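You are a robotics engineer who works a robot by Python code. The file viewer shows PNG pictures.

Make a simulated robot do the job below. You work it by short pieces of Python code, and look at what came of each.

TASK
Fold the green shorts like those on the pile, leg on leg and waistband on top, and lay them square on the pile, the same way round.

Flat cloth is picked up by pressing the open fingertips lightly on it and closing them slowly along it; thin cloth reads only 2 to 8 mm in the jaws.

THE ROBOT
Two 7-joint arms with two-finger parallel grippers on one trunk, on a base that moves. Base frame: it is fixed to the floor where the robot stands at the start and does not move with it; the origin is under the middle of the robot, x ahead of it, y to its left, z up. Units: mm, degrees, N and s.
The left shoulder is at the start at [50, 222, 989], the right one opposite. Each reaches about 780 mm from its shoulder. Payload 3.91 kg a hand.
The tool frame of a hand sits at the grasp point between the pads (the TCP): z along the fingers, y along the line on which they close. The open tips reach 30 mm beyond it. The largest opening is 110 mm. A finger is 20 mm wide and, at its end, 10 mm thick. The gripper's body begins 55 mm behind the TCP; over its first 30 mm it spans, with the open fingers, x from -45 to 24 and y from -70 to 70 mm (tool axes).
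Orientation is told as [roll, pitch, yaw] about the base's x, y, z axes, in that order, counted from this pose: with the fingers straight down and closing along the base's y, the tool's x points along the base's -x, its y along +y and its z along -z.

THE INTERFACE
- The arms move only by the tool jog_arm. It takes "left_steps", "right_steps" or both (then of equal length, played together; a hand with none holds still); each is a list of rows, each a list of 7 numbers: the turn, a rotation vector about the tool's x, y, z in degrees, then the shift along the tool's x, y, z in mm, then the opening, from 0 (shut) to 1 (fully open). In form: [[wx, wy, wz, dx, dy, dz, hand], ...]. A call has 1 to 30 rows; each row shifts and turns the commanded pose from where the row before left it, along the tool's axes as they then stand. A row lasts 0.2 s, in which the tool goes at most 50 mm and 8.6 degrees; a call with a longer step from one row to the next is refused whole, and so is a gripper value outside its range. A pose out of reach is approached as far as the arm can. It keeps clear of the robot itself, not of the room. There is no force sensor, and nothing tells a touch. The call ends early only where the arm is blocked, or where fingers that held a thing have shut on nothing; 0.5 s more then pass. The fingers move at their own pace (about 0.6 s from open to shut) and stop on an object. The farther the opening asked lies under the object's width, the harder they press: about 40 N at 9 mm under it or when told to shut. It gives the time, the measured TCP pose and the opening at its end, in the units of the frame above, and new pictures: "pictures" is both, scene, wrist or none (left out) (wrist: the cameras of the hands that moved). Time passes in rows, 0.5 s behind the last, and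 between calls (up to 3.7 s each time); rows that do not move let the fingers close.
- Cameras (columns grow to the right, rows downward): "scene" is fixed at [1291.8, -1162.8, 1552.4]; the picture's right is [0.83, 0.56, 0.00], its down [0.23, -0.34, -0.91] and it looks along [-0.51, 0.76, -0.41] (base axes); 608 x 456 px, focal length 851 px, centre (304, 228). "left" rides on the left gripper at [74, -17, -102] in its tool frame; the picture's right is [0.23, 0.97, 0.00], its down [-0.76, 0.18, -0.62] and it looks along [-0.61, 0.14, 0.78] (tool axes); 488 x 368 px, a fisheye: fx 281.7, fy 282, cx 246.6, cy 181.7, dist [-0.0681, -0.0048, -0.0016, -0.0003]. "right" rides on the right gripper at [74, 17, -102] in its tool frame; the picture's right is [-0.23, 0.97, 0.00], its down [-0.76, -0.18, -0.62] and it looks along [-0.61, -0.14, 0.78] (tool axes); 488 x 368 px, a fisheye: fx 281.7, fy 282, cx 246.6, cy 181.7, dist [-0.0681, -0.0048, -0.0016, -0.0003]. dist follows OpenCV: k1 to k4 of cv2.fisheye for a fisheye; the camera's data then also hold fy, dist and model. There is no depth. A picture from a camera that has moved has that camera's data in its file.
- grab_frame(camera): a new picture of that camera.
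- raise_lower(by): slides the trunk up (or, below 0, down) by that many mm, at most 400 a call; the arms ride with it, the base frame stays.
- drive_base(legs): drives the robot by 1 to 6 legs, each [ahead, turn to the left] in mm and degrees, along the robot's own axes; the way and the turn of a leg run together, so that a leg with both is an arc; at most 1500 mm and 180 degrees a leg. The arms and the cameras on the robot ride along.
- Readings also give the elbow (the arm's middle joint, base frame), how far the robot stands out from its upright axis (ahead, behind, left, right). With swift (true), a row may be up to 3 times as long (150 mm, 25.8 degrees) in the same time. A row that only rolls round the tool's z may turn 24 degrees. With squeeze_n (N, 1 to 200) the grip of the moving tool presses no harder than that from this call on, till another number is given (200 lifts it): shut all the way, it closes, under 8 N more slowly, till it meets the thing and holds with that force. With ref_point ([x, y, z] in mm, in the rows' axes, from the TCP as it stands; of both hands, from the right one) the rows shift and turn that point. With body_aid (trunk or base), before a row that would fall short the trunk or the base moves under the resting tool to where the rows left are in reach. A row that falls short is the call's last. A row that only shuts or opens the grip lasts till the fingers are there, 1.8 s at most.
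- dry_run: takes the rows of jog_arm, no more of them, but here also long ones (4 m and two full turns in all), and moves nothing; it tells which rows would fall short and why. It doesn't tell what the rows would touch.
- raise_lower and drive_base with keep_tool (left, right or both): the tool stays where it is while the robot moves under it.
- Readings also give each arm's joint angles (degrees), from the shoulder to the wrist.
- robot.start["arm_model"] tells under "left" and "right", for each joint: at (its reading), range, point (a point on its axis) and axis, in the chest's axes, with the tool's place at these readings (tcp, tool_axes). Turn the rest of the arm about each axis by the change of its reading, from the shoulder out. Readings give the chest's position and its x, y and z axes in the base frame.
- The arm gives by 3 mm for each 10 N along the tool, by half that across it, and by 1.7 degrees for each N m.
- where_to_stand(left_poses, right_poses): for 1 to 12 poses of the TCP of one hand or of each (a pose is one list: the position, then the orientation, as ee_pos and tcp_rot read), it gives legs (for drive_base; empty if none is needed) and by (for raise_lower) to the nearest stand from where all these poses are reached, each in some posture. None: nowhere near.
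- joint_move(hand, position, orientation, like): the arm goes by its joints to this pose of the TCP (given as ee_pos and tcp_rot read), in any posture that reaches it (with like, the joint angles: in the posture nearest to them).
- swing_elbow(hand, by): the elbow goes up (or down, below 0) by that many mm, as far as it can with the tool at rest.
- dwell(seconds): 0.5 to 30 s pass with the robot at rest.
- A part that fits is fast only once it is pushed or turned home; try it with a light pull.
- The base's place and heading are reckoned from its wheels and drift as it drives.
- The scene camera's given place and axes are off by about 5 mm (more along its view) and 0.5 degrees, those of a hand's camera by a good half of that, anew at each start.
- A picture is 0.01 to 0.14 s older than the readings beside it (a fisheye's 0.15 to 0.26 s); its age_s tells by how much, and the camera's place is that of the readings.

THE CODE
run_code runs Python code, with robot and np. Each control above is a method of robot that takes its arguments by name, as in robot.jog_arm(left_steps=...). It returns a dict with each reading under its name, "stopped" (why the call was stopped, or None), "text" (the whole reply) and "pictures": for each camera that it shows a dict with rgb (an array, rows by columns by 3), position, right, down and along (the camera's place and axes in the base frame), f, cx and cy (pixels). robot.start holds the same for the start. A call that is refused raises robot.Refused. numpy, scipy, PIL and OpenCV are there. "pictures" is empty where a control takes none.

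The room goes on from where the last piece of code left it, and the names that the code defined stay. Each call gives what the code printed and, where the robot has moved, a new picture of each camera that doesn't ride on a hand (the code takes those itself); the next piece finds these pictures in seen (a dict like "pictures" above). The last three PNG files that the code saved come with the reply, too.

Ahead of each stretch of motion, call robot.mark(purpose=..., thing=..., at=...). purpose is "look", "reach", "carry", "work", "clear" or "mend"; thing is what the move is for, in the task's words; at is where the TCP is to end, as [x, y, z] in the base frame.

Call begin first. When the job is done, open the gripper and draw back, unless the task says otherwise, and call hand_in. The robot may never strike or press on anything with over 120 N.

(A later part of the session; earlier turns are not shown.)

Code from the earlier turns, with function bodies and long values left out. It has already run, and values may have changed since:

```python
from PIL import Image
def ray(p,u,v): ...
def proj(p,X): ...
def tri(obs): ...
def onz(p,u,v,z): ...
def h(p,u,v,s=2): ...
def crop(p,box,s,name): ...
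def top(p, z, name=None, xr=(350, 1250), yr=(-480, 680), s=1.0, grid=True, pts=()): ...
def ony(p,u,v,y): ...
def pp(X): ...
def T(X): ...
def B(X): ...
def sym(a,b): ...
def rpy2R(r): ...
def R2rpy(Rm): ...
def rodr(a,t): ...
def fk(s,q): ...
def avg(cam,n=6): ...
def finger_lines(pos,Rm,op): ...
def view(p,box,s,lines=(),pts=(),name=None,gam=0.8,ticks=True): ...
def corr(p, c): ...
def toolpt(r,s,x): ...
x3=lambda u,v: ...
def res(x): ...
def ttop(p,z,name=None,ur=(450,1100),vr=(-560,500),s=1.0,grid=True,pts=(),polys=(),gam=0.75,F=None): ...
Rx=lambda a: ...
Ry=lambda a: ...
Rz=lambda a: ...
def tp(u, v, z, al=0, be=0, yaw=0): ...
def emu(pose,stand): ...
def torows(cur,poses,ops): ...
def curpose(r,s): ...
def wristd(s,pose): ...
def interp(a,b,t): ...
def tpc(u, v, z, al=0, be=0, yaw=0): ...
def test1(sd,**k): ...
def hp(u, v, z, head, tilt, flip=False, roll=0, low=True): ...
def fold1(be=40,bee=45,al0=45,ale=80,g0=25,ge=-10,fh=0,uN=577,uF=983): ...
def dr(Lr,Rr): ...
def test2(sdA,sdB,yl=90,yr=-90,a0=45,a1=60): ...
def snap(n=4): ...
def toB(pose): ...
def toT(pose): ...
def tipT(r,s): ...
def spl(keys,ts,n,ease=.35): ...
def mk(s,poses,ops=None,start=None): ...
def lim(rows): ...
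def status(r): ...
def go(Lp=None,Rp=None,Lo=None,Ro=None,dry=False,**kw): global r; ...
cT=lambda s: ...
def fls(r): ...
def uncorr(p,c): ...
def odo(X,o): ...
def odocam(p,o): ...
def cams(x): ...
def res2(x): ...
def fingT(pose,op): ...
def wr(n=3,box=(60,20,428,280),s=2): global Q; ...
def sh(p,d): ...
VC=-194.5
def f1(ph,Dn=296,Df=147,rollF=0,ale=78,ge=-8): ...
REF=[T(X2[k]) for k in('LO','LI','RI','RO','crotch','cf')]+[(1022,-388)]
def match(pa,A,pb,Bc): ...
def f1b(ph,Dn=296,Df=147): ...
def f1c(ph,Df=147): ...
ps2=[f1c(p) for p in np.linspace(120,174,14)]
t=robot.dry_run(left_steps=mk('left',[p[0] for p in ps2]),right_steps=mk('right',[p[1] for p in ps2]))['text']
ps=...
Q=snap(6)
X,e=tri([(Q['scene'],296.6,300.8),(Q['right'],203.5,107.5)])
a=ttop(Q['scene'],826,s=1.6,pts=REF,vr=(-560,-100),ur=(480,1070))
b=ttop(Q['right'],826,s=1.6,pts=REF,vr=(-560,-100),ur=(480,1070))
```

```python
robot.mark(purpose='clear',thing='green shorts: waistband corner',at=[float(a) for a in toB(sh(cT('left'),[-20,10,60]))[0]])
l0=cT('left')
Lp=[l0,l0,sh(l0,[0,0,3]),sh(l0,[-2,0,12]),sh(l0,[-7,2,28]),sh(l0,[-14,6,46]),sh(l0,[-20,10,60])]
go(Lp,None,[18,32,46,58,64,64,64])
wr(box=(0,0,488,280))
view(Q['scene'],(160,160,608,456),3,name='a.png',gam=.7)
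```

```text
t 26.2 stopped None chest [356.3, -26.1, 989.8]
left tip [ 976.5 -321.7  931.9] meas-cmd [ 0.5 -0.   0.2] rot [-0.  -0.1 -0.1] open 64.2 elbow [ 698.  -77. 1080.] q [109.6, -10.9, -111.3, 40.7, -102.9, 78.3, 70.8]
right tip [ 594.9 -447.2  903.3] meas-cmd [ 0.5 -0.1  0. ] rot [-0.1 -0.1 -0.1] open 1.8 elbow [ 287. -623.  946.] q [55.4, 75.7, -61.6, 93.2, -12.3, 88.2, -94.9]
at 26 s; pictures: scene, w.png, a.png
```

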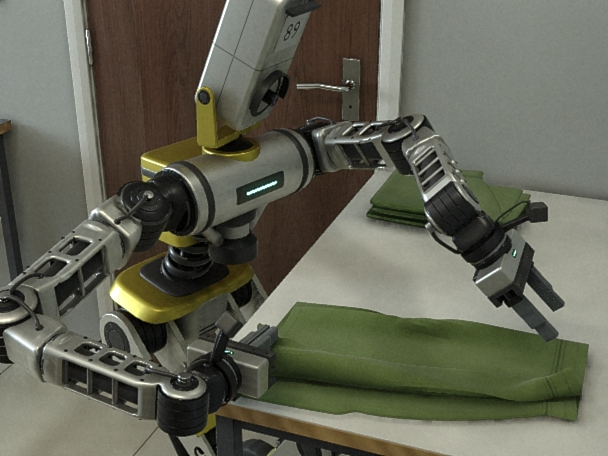

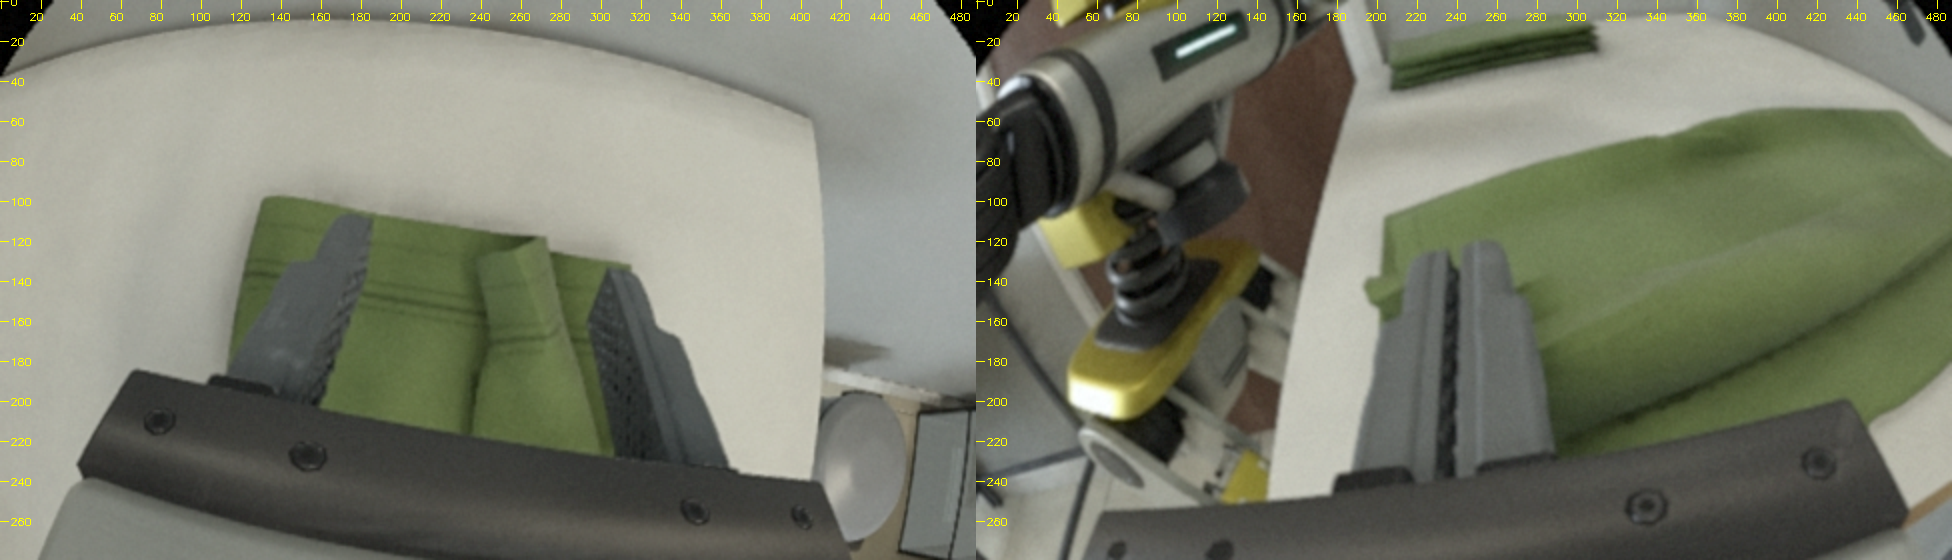

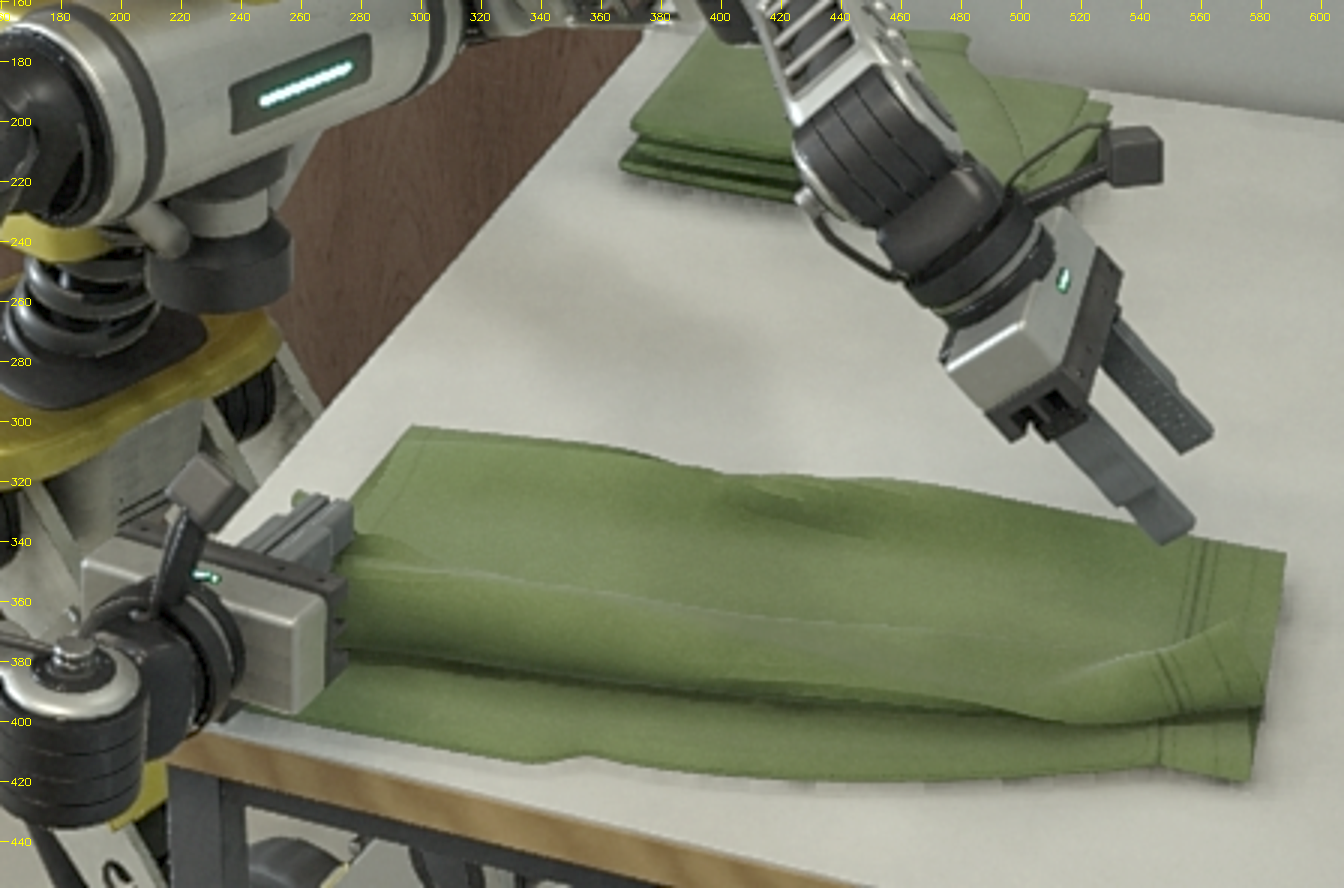

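```python
NE=hp(594,-474,862,84,100,low=False)
robot.mark(purpose='work',thing='green shorts: lay hem corner on hem corner',at=[float(a) for a in toB(NE)[0]])
Rp=spl([cT('right'),hp(594,-463,885,84,93,low=False),NE],[0,.5,1],6,.6)
t=robot.dry_run(right_steps=mk('right',Rp))['text'];print(t)
if 'every row' in t:
    go(None,Rp)
    wr(box=(0,0,488,280))
    view(Q['scene'],(160,160,608,456),3,name='a.png',gam=.7)
```

```text
every row is in reach
t 27.8 stopped None chest [356.2, -26.2, 989.8]
left tip [ 976.4 -322.   932. ] meas-cmd [ 0.5 -0.3  0.3] rot [ 0.1 -0.1 -0.1] open 64.2 elbow [ 698.  -78. 1080.] q [109.6, -10.9, -111.3, 40.6, -102.9, 78.3, 70.7]
right tip [ 594.1 -474.3  861.6] meas-cmd [ 0.1 -0.2 -0.3] rot [-0.  -0.2  0. ] open 1.8 elbow [ 306. -616.  912.] q [46.5, 69.0, -63.4, 79.8, -4.0, 98.0, -105.8]
at 28 s; pictures: scene, w.png, a.png
```

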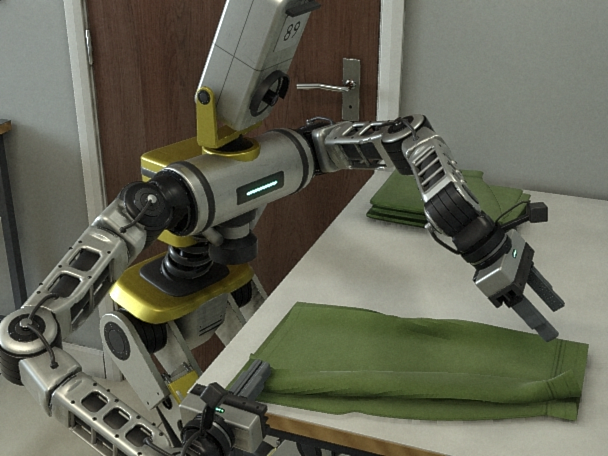

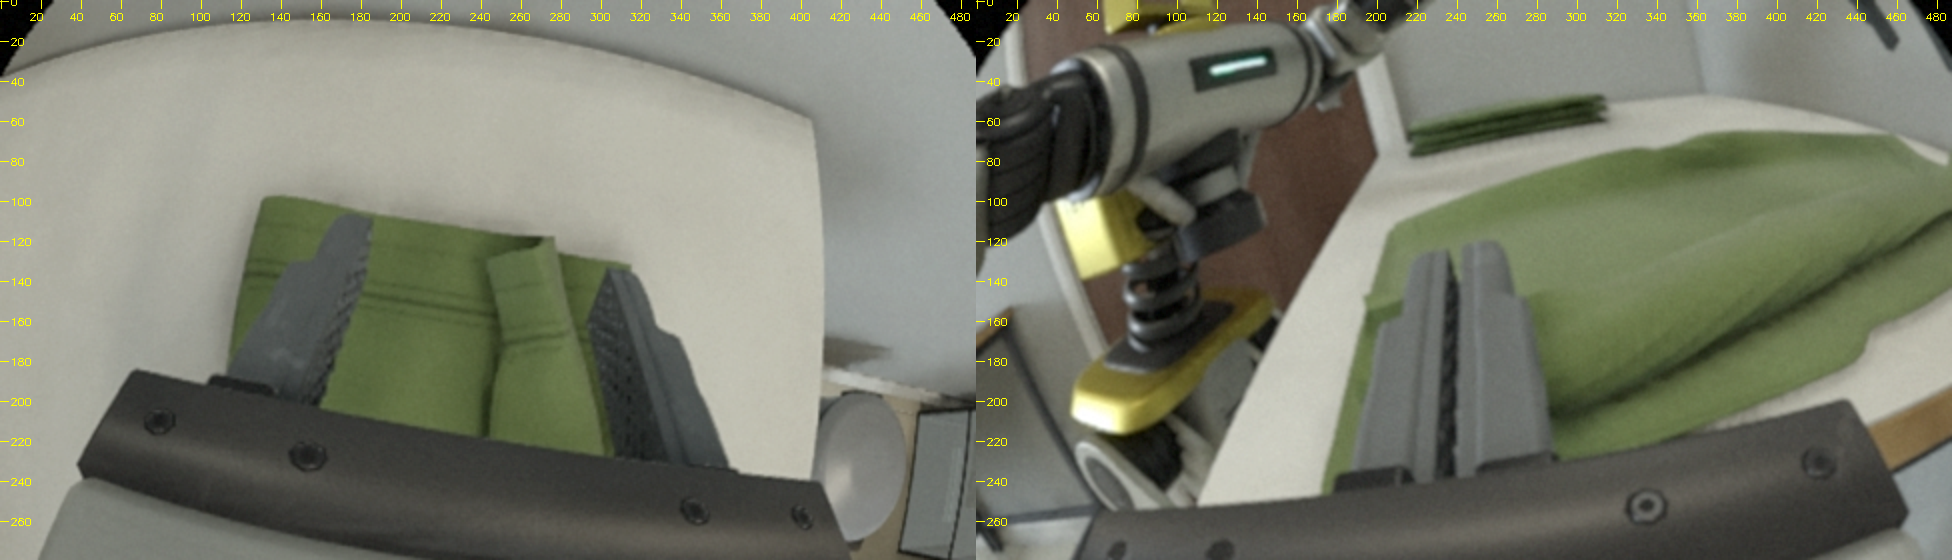

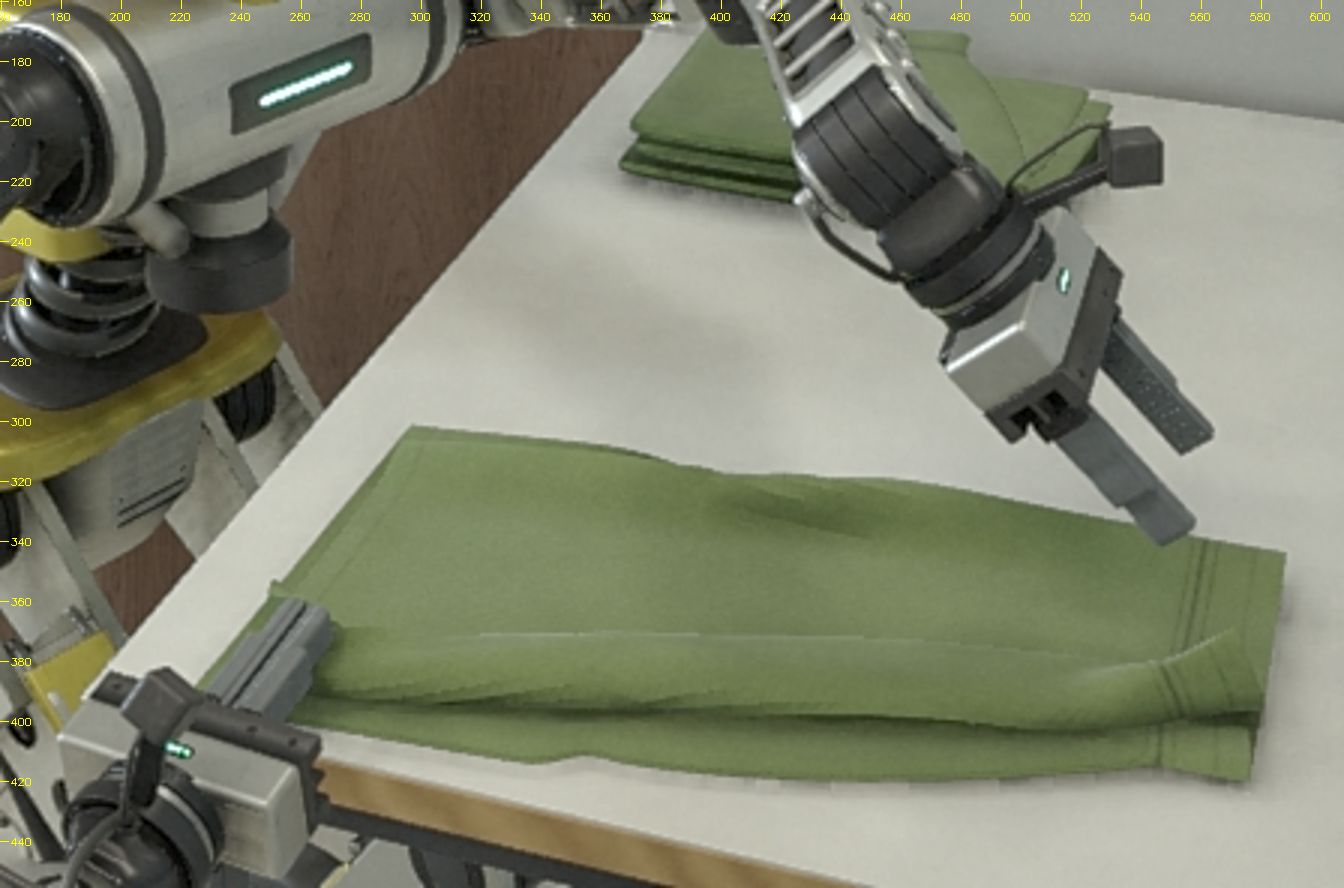

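```python
r0=cT('right')
robot.mark(purpose='clear',thing='green shorts: hem corner',at=[float(a) for a in toB(sh(r0,[0,-65,25]))[0]])
Rp=[r0,sh(r0,[0,-4,0]),sh(r0,[0,-14,0]),sh(r0,[0,-30,2]),sh(r0,[0,-48,9]),sh(r0,[2,-60,20]),sh(r0,[5,-64,32])]
t=robot.dry_run(right_steps=mk('right',Rp))['text'];print(t)
if 'every row' in t:
    go(None,Rp,None,[16,24,30,36,42,48,54])
    wr(box=(0,0,488,280))
    view(Q['scene'],(160,160,608,456),3,name='a.png',gam=.7)
```

```text
every row is in reach
t 30.0 stopped None chest [356.2, -26.2, 989.8]
left tip [ 976.4 -321.9  932.1] meas-cmd [ 0.4 -0.2  0.4] rot [ 0.1 -0.1 -0.1] open 64.2 elbow [ 698.  -78. 1080.] q [109.6, -10.9, -111.3, 40.6, -102.9, 78.3, 70.7]
right tip [ 599.4 -538.6  894.1] meas-cmd [ 0.5 -0.5  0.2] rot [-0.1 -0.3  0.1] open 53.8 elbow [ 330. -616.  914.] q [53.0, 65.5, -60.5, 63.6, -4.4, 110.4, -97.8]
at 30 s; pictures: scene, w.png, a.png
```

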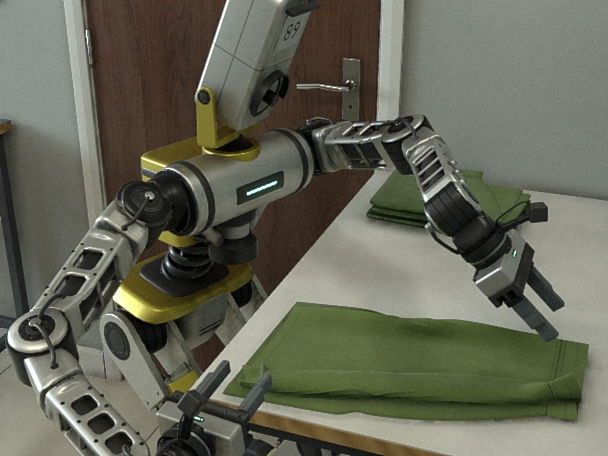

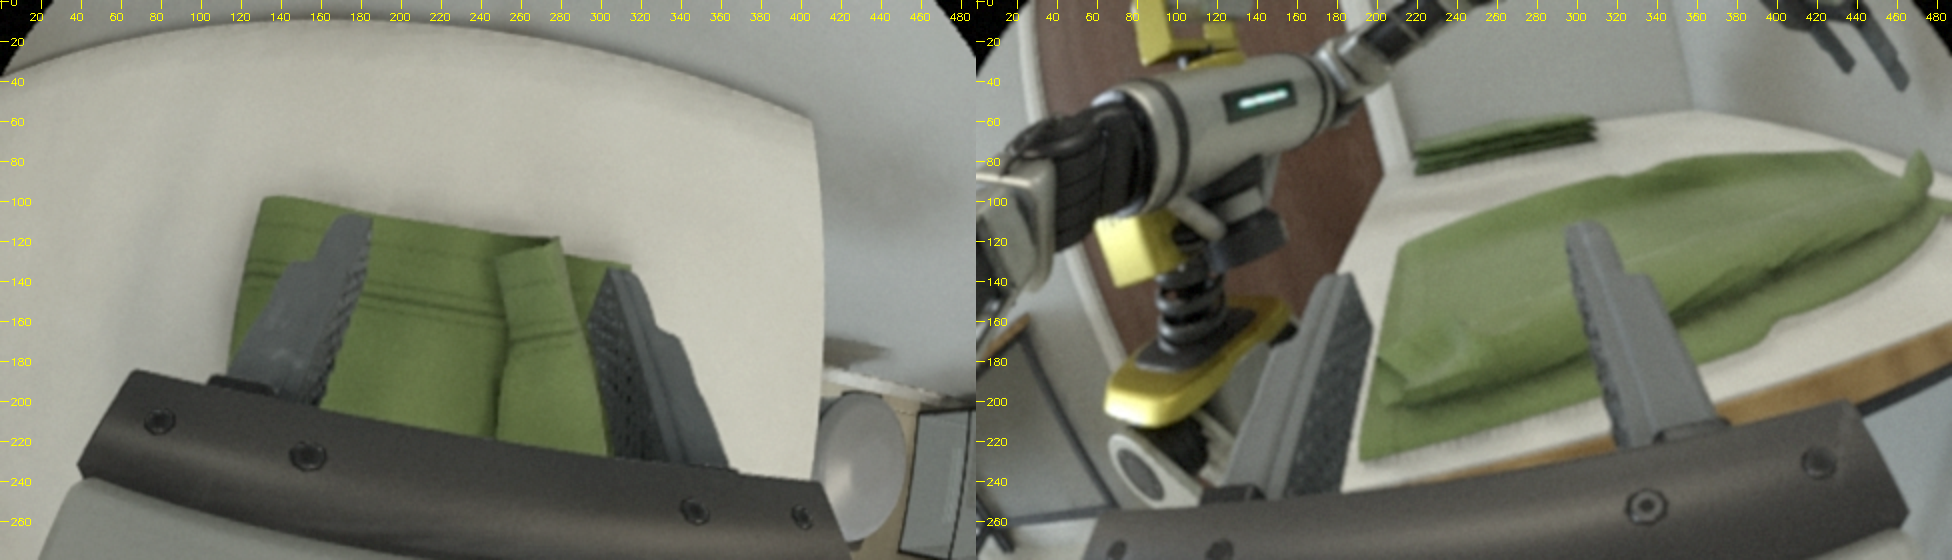

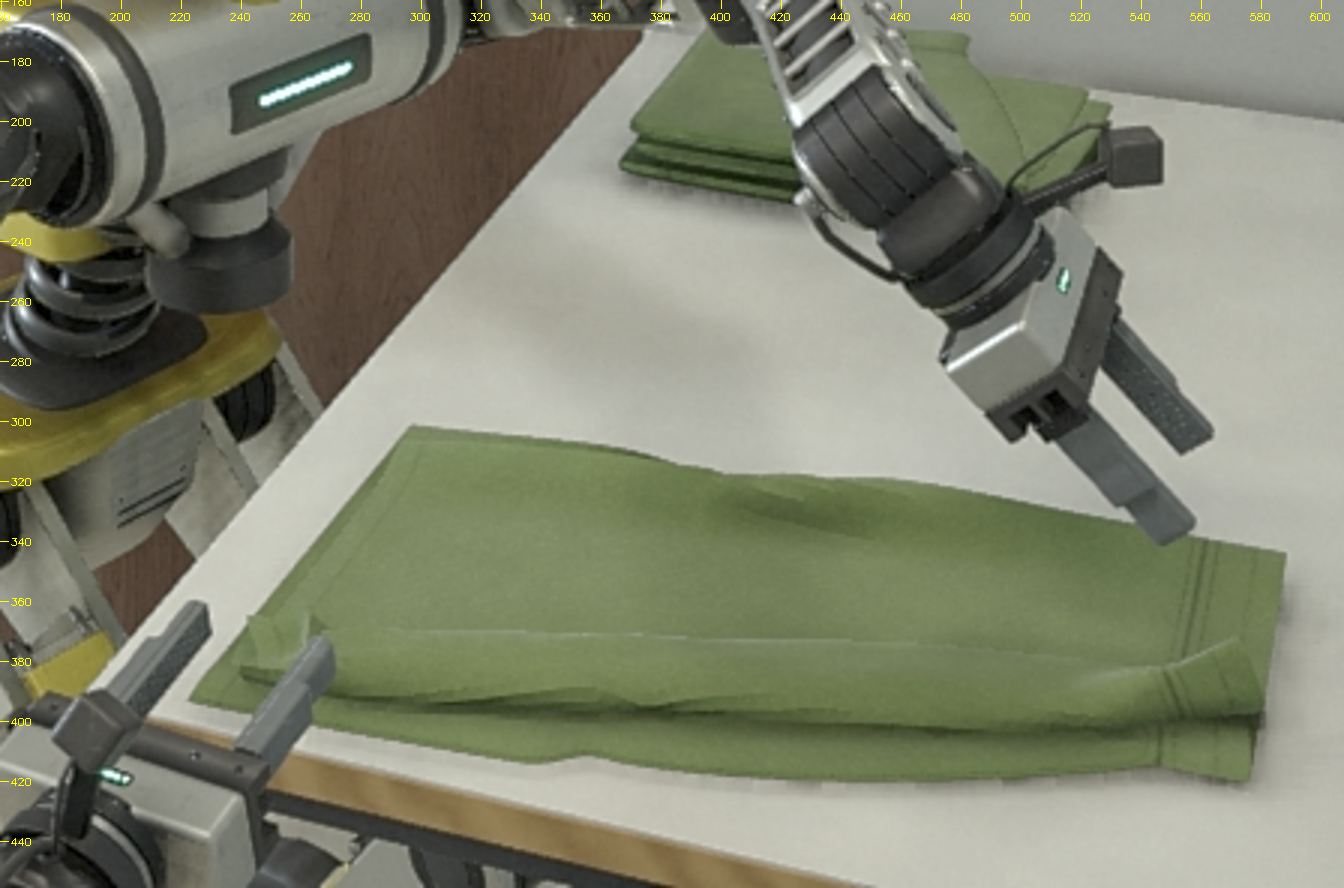

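```python
Q=snap(8)
a=ttop(Q['scene'],828,s=1.8,vr=(-560,-150),ur=(500,1060),gam=.65);b=ttop(Q['right'],828,s=1.8,vr=(-560,-150),ur=(500,1060),gam=.65)
Image.fromarray(np.hstack([a,b])).save('b.png')
view(Q['right'],(170,50,488,250),5,name='a.png',gam=.7)
view(Q['left'],(100,80,360,250),5,name='c.png',gam=.7)
for nm,o in dict(wc=[(Q['scene'],571,372.5),(Q['right'],471,74.5),(Q['left'],248,127.5)],wfold=[(Q['scene'],580.5,397),(Q['left'],279,117.5)],hc=[(Q['scene'],242.3,364.5),(Q['right'],200,177)],hfold=[(Q['scene'],240,386),(Q['right'],202,201)],RO=[(Q['scene'],222.5,392.5),(Q['right'],192,229)]).items():
    X,e=tri(o);print(nm,T(X).round(1),e)
```

```text
wc [1008.4 -332.9  864.6] [array([ 0.6, -1.5]), array([-3.2,  1.2]), array([ 9.2, -4.4])]
wfold [1026.1 -353.2  838.5] [array([ 0.4, -0.1]), array([0. , 0.6])]
hc [ 554.5 -459.9  843.8] [array([-0.2, -0.3]), array([0.6, 0.3])]
hfold [ 558.1 -483.3  828.5] [array([-2.2, -4. ]), array([6.5, 4.9])]
RO [ 548.1 -514.   829.7] [array([-0.2, -1. ]), array([1.3, 1.6])]
at 30 s; pictures: b.png, a.png, c.png
```

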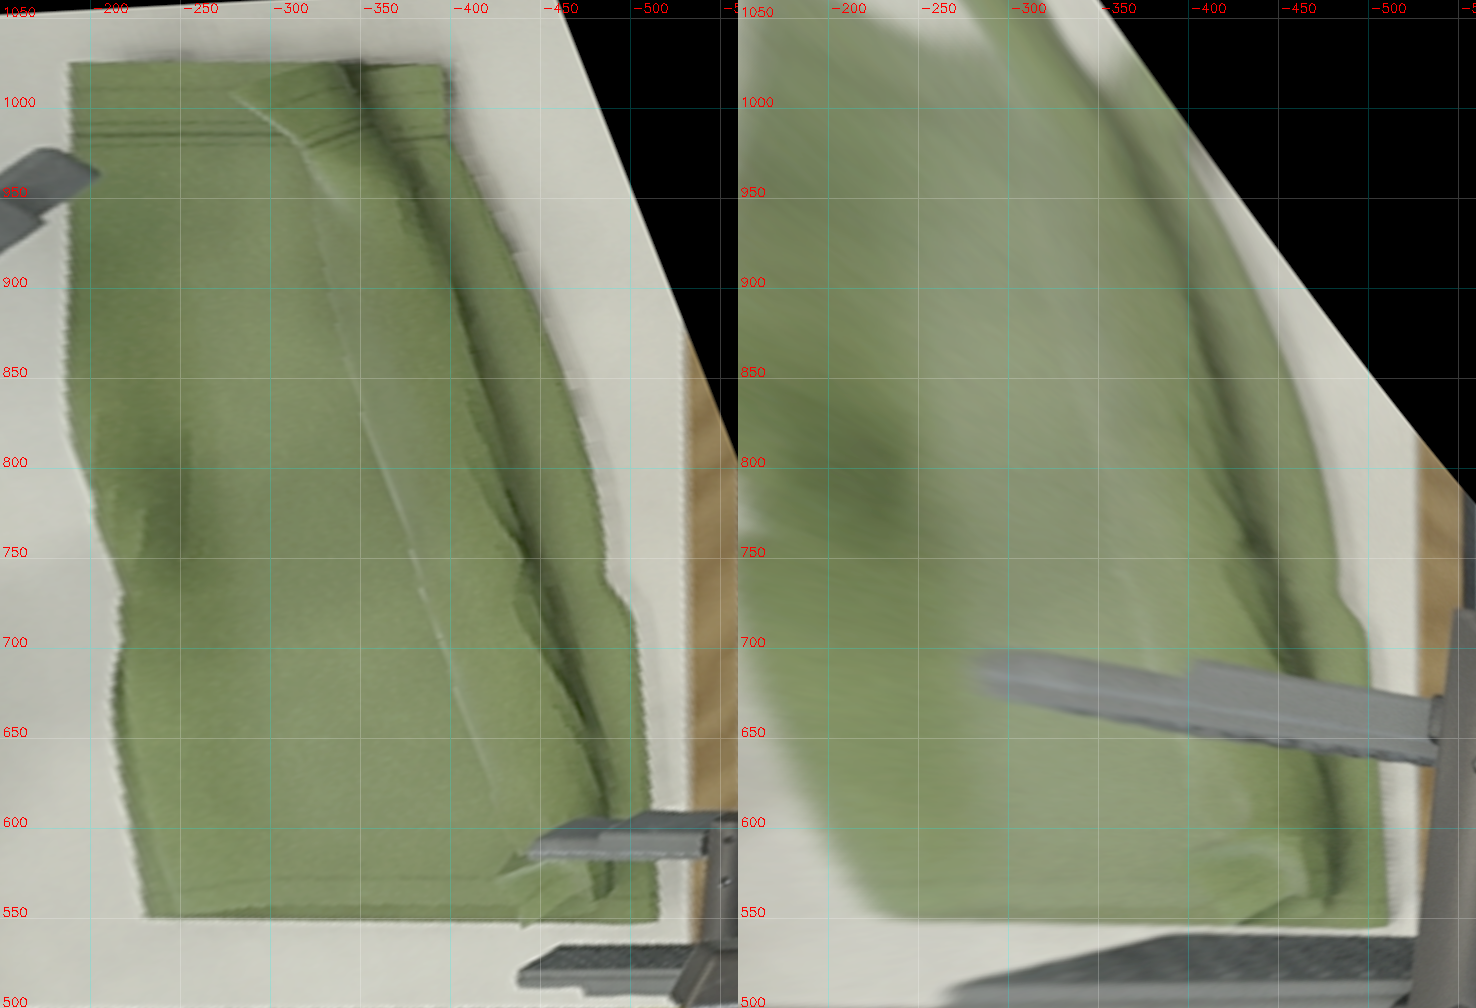

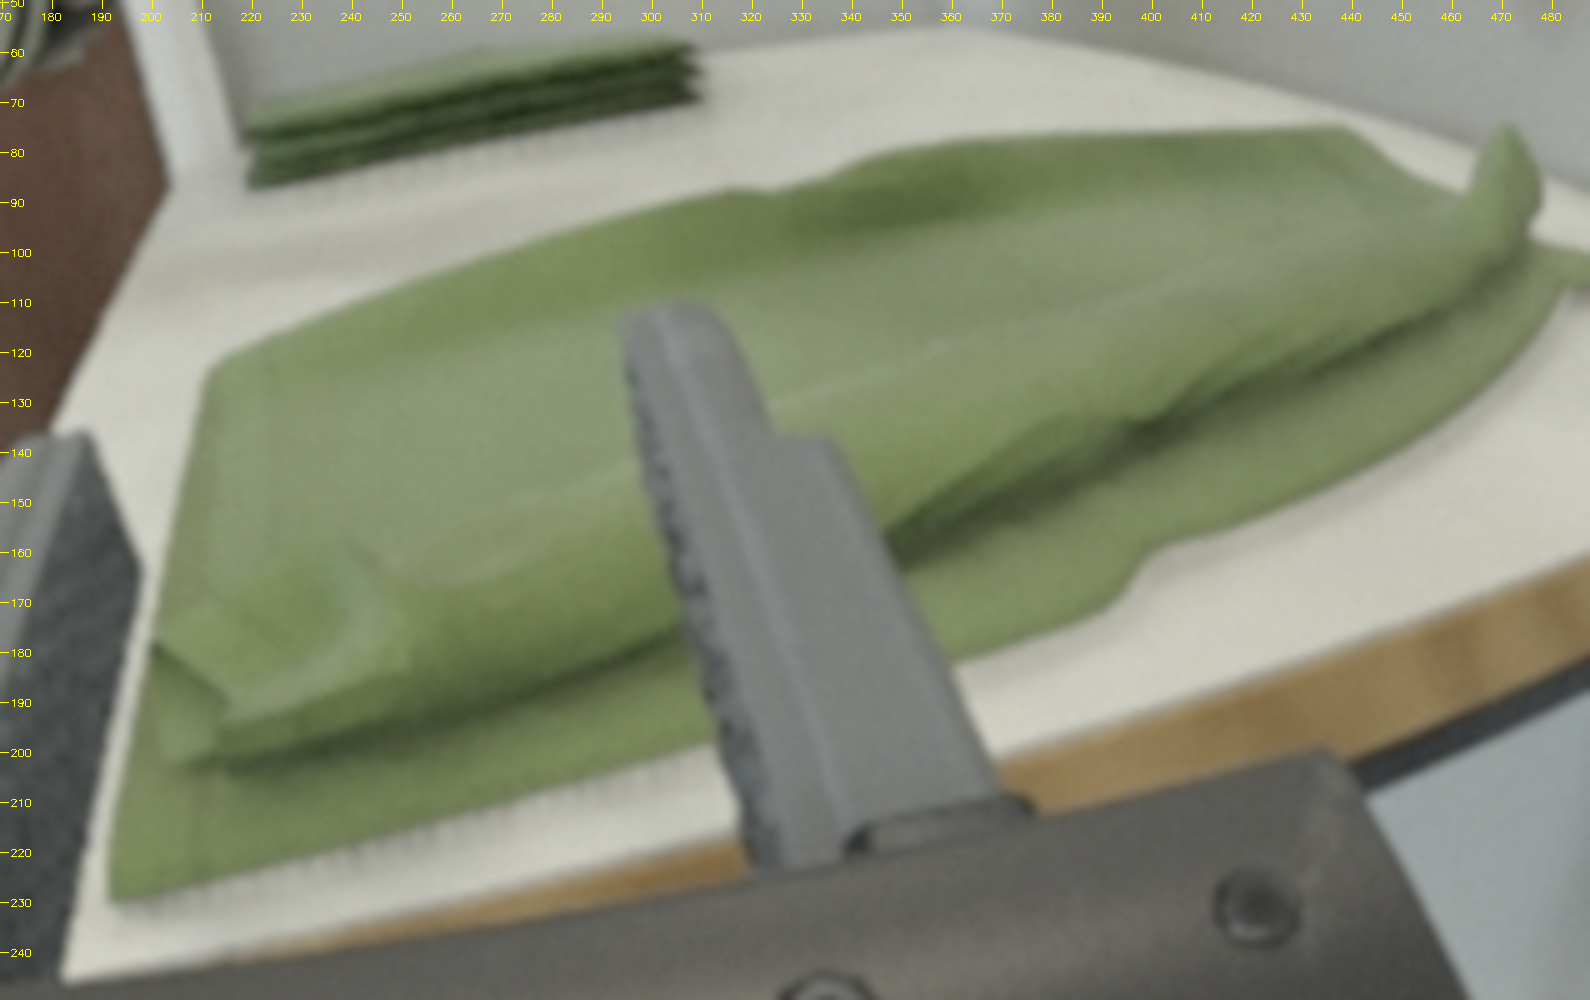

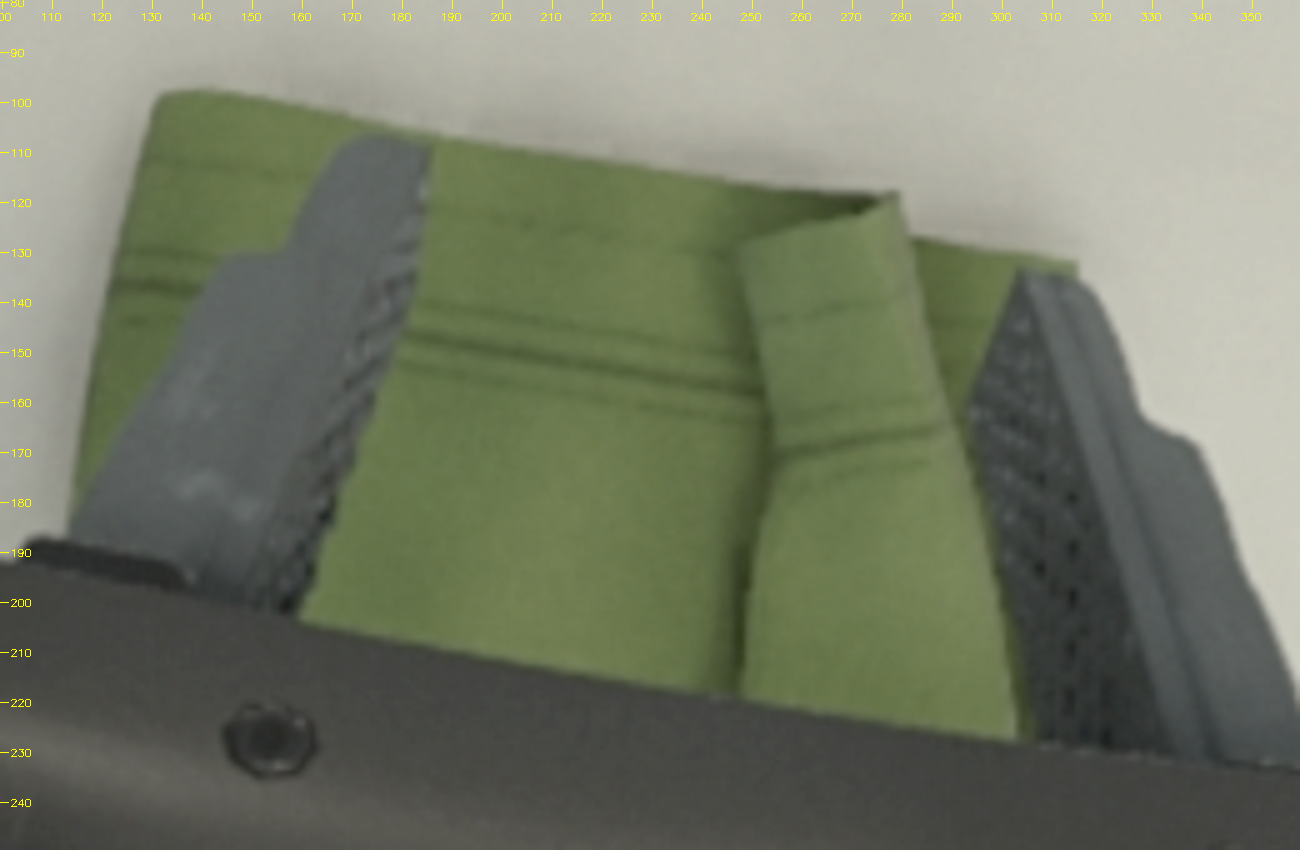

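```python
match(Q['right'],[(270,149),(290,143),(326,131),(360,120),(390,111),(420,102),(445,96)],Q['scene'],[(275,369),(320,369.5),(360,370.5),(400,371.5),(450,373),(490,377),(520,380),(545,380)])
match(Q['left'],[(252,150),(253,170),(250,195),(248,215)],Q['scene'],[(490,377),(520,380),(545,380),(558,377),(571,372.5)])
def vp(u,v,z,yaw): return tp(u,v,z,0,0,yaw)
dv=np.array([np.sin(np.radians(16)),-np.cos(np.radians(16)),0])
RS=vp(640,-395,830,-74);RE=sh(RS,dv*112+[0,0,6])
def lpad(u,v,z,w,head=-8,tilt=45,roll=5):
    # pose whose right (-v) finger has its low outer corner at (u,v,z)
    p,Rm=hp(0,0,0,head,tilt,roll=roll);y=Rm[:,1]*(1 if Rm[1,1]<0 else -1)
    return p+[u,v,z]-y*(w/2+10),Rm
LS=lpad(962,-322,831,64);LE=lpad(968,-408,837,110)
r0,l0=cT('right'),cT('left')
Rp=spl([r0,(np.array([630,-480,935.]),interp(r0,RS,.5)[1]),sh(RS,[0,0,35]),RS],[0,.42,.82,1],18,.3)
Lp=spl([l0,sh(LS,[0,0,35]),RS and LS],[0,.7,1],18,.5)
Rs=[interp(RS,RE,t) for t in np.linspace(0,1,11)[1:]];Ls=[interp(LS,LE,t) for t in np.linspace(0,1,11)[1:]]
Ro=list(np.linspace(54,110,19)[1:])+[110]*10;Lo=[64]*18+list(np.linspace(64,110,11)[1:])
go(Lp+Ls,Rp+Rs,Lo,Ro,dry=True)
print(LS[0],LE[0],min((p[0]+30*p[1][:,2])[2] for p in Rp))
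```

```text
(270, 149) 0.3 [ 616. -477.  862.]
(290, 143) 0.0 [ 634. -463.  857.]
(326, 131) 0.0 [ 674. -438.  850.]
(360, 120) 0.0 [ 722. -413.  845.]
(390, 111) 0.0 [ 783. -379.  836.]
(420, 102) 0.0 [ 861. -348.  831.]
(445, 96) 0.0 [ 937. -331.  830.]
(252, 150) 0.0 [ 989. -333.  849.]
(253, 170) 0.0 [ 973. -337.  843.]
(250, 195) 0.0 [ 952. -338.  838.]
(248, 215) 0.2 [ 935. -339.  835.]
[(np.float64(0.8), np.float64(7.0)), (np.float64(8.1), np.float64(18.7))] every row is in reach
[ 953.84076491 -281.07142982  862.97309847] [ 963.04174623 -344.38193443  870.9581721 ] 830.0
at 30 s; pictures: scene
```

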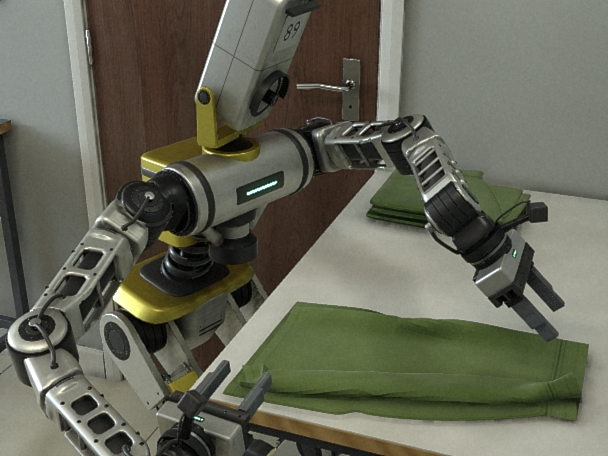

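```python
LS=lpad(982,-312,831,64)
RH=sh(RS,[0,0,25]);LH=sh(LS,[0,0,22])
robot.mark(purpose='mend',thing='green shorts: turned-back outer edge of the top leg',at=[float(a) for a in toB(RS)[0]])
Rp=spl([r0,(np.array([628,-480,935.]),interp(r0,RS,.55)[1]),RH],[0,.53,1],16,.25)
Lp=spl([l0,LH],[0,1],16,.8)
go(Lp,Rp,None,list(np.linspace(54,110,17)[1:]))
wr(box=(0,0,488,280))
a=ttop(Q['right'],832,s=2,vr=(-560,-250),ur=(500,900),gam=.65,polys=fingT(RS,110));b=ttop(Q['left'],832,s=2,vr=(-500,-190),ur=(700,1100),gam=.65,polys=fingT(LS,64))
Image.fromarray(np.hstack([a,b])).save('b.png')
```

```text
t 33.6 stopped None chest [356.1, -26.2, 988.8]
left tip [ 995.7 -272.5  863.9] meas-cmd [ 0.9 -0.3  0.2] rot [0.3 0.2 0.1] open 64.2 elbow [ 737.   -2. 1075.] q [108.5, 5.4, -116.4, 64.6, -108.2, 66.6, 77.2]
right tip [ 640.7 -395.7  855.6] meas-cmd [ 0.8 -0.5  0.6] rot [-0.1 -0.1  0.2] open 110.0 elbow [ 445. -594. 1002.] q [92.0, 46.7, -75.0, 115.4, -81.6, 104.2, -56.2]
at 34 s; pictures: scene, w.png, b.png
```

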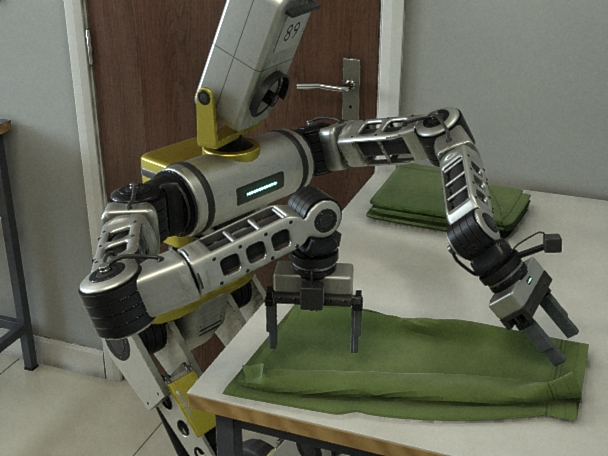

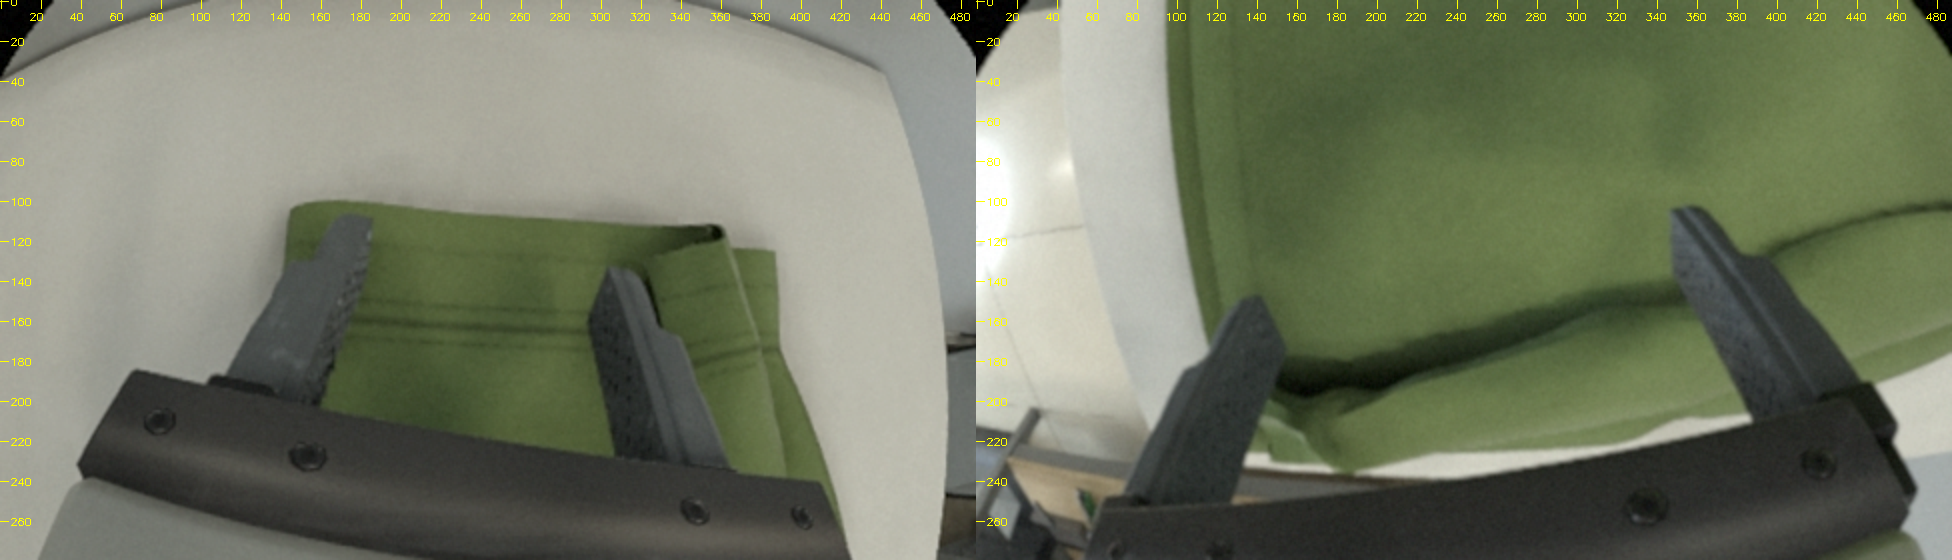

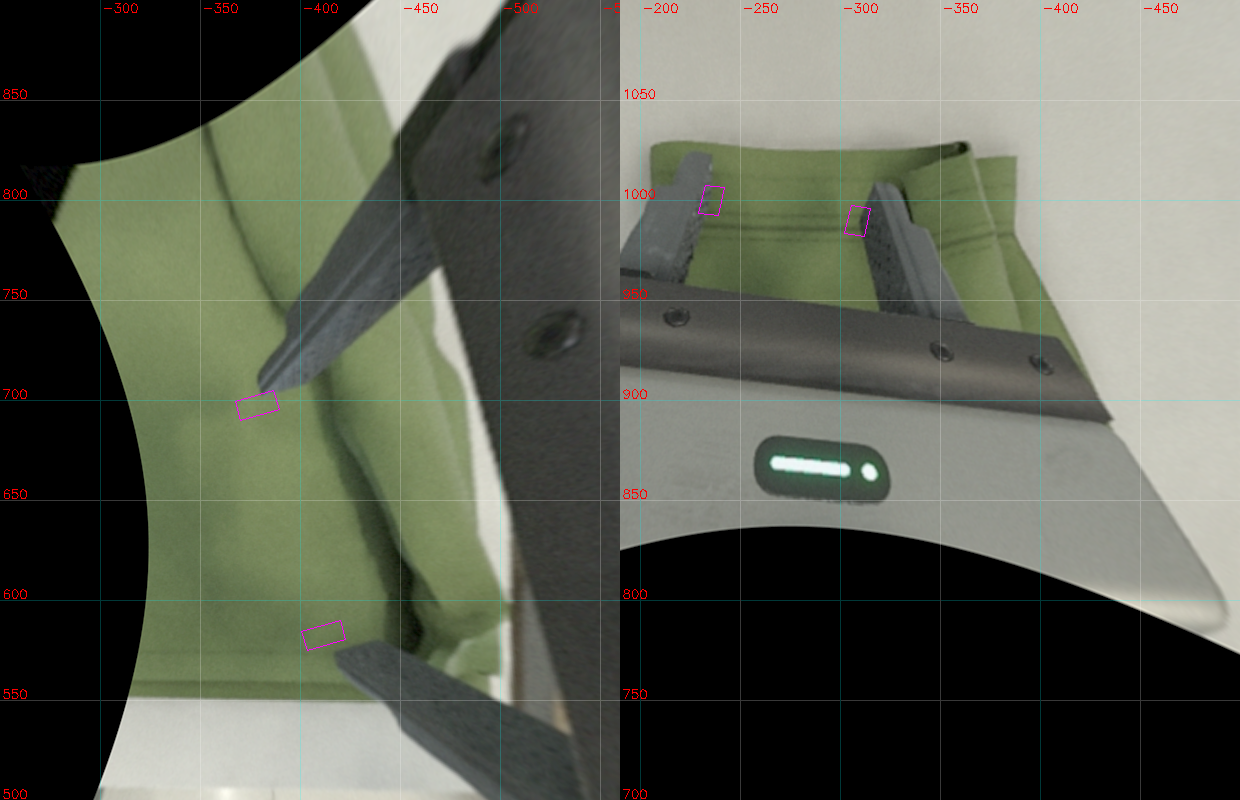

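```python
RS=vp(640,-400,828.5,-74);LS=lpad(982,-315,830,64);LE=lpad(972,-403,836,110)
ts=np.linspace(0,1,12)[1:]
Rs=[sh(RS,dv*116*t+[0,0,np.interp(t,[0,.55,1],[0,1,7])]) for t in ts]
Ls=[sh(interp(LS,LE,t),[0,0,np.interp(t,[0,.55,1],[0,-2,0])]) for t in ts]
Lp=[interp(cT('left'),LS,t) for t in(.5,.87,1)]+Ls;Rp=[interp(cT('right'),RS,t) for t in(.5,.87,1)]+Rs
Lo=[64]*3+list(64+46*ts)
t=robot.dry_run(left_steps=mk('left',Lp,Lo),right_steps=mk('right',Rp))['text'];print(t)
if 'every row' in t:
    go(Lp,Rp,Lo)
    wr(box=(0,0,488,280))
    view(Q['scene'],(160,220,608,456),3,name='a.png',gam=.7)
```

```text
every row is in reach
t 36.7 stopped None chest [356.1, -26.1, 988.7]
left tip [ 988.8 -341.2  849. ] meas-cmd [ 0.9 -0.6  0.5] rot [-0.  -0.2  0.1] open 109.7 elbow [ 712.  -75. 1039.] q [101.6, -9.5, -114.2, 42.5, -106.4, 66.6, 70.4]
right tip [ 671.9 -511.8  836.1] meas-cmd [-0.1 -0.4  0.6] rot [-0.1  0.1  0.2] open 110.0 elbow [ 409. -610.  989.] q [88.6, 54.3, -75.5, 99.2, -88.5, 103.2, -81.3]
at 37 s; pictures: scene, w.png, a.png
```

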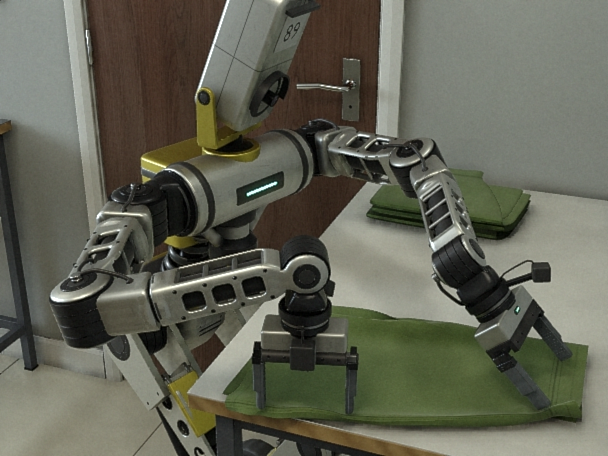

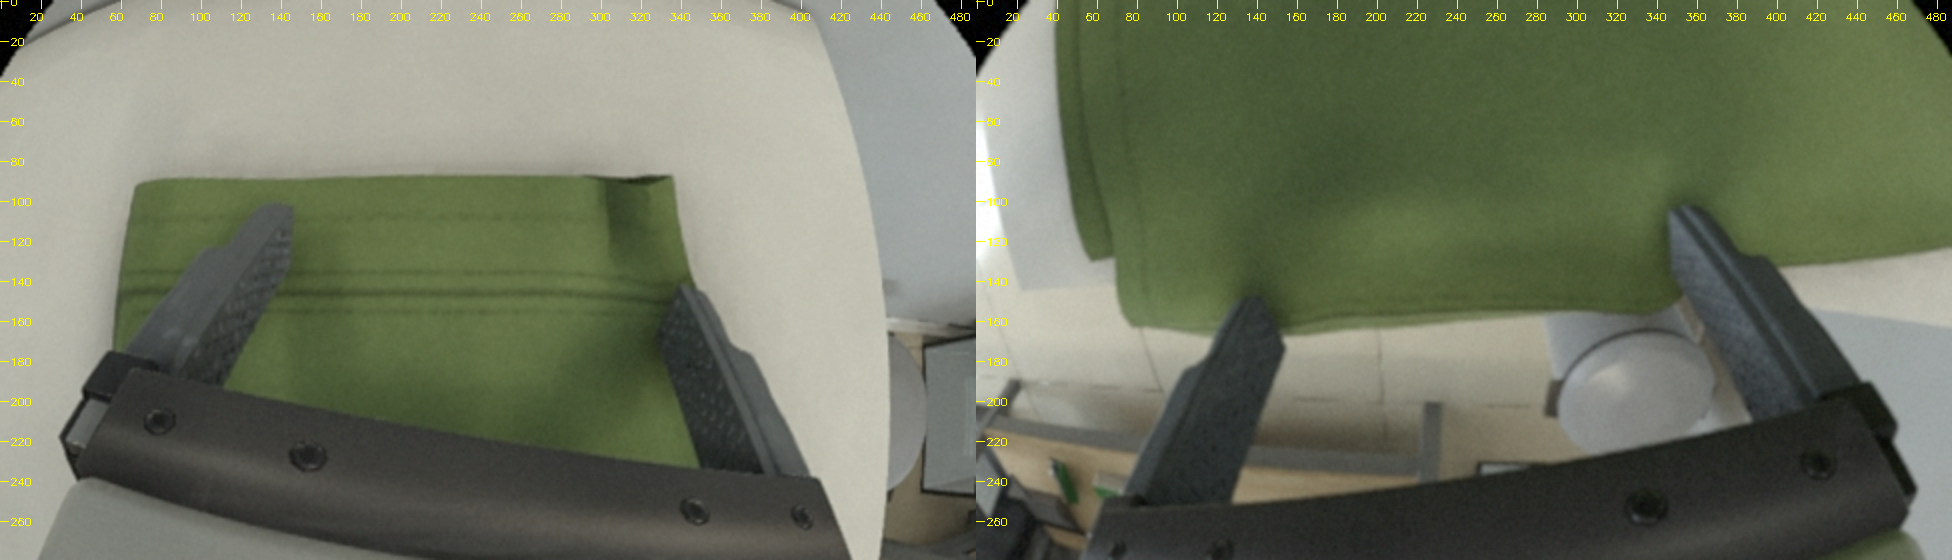

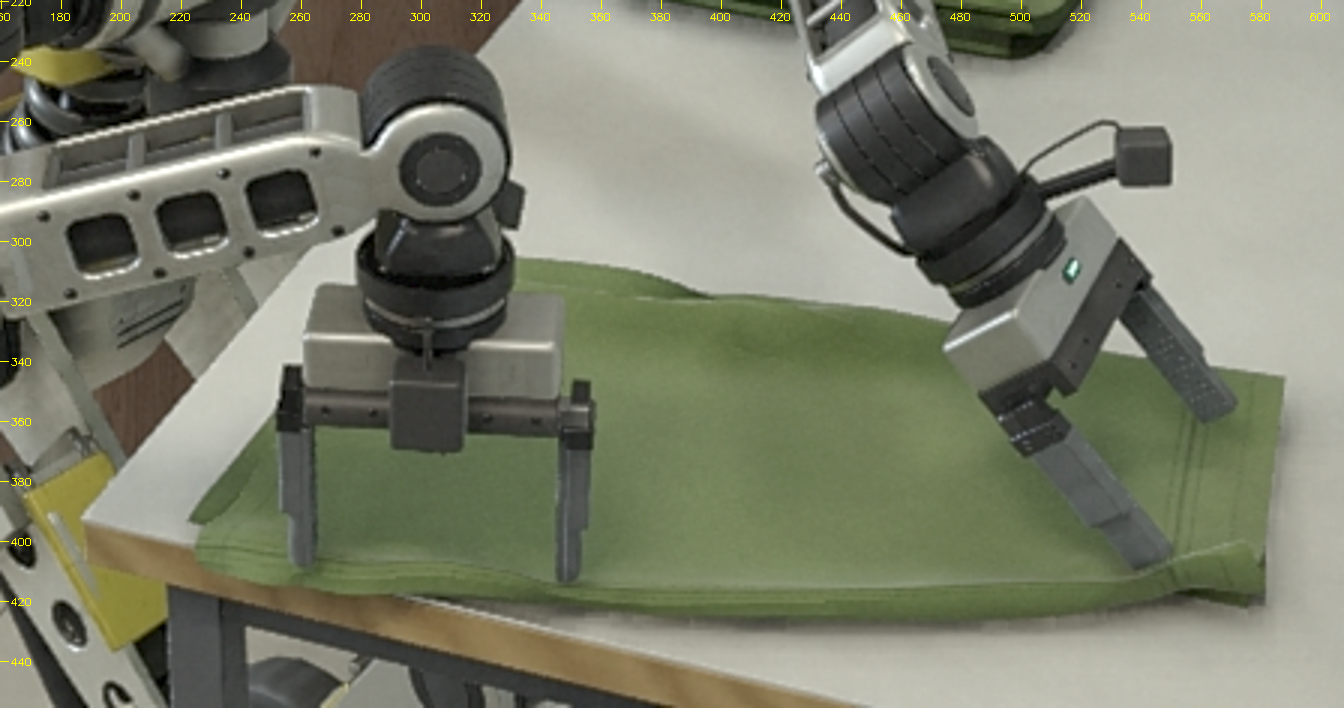

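```python
Q=snap(8)
a=ttop(Q['scene'],828,s=1.8,vr=(-580,-170),ur=(500,1060),gam=.65);b=ttop(Q['right'],828,s=1.8,vr=(-580,-170),ur=(500,1060),gam=.65)
Image.fromarray(np.hstack([a,b])).save('b.png')
view(Q['scene'],(330,360,608,440),5,name='a.png',gam=.6)
ttop(Q['left'],830,s=3,vr=(-450,-170),ur=(900,1060),gam=.65,name='c.png')
```

```text
at 37 s; pictures: b.png, a.png, c.png
```

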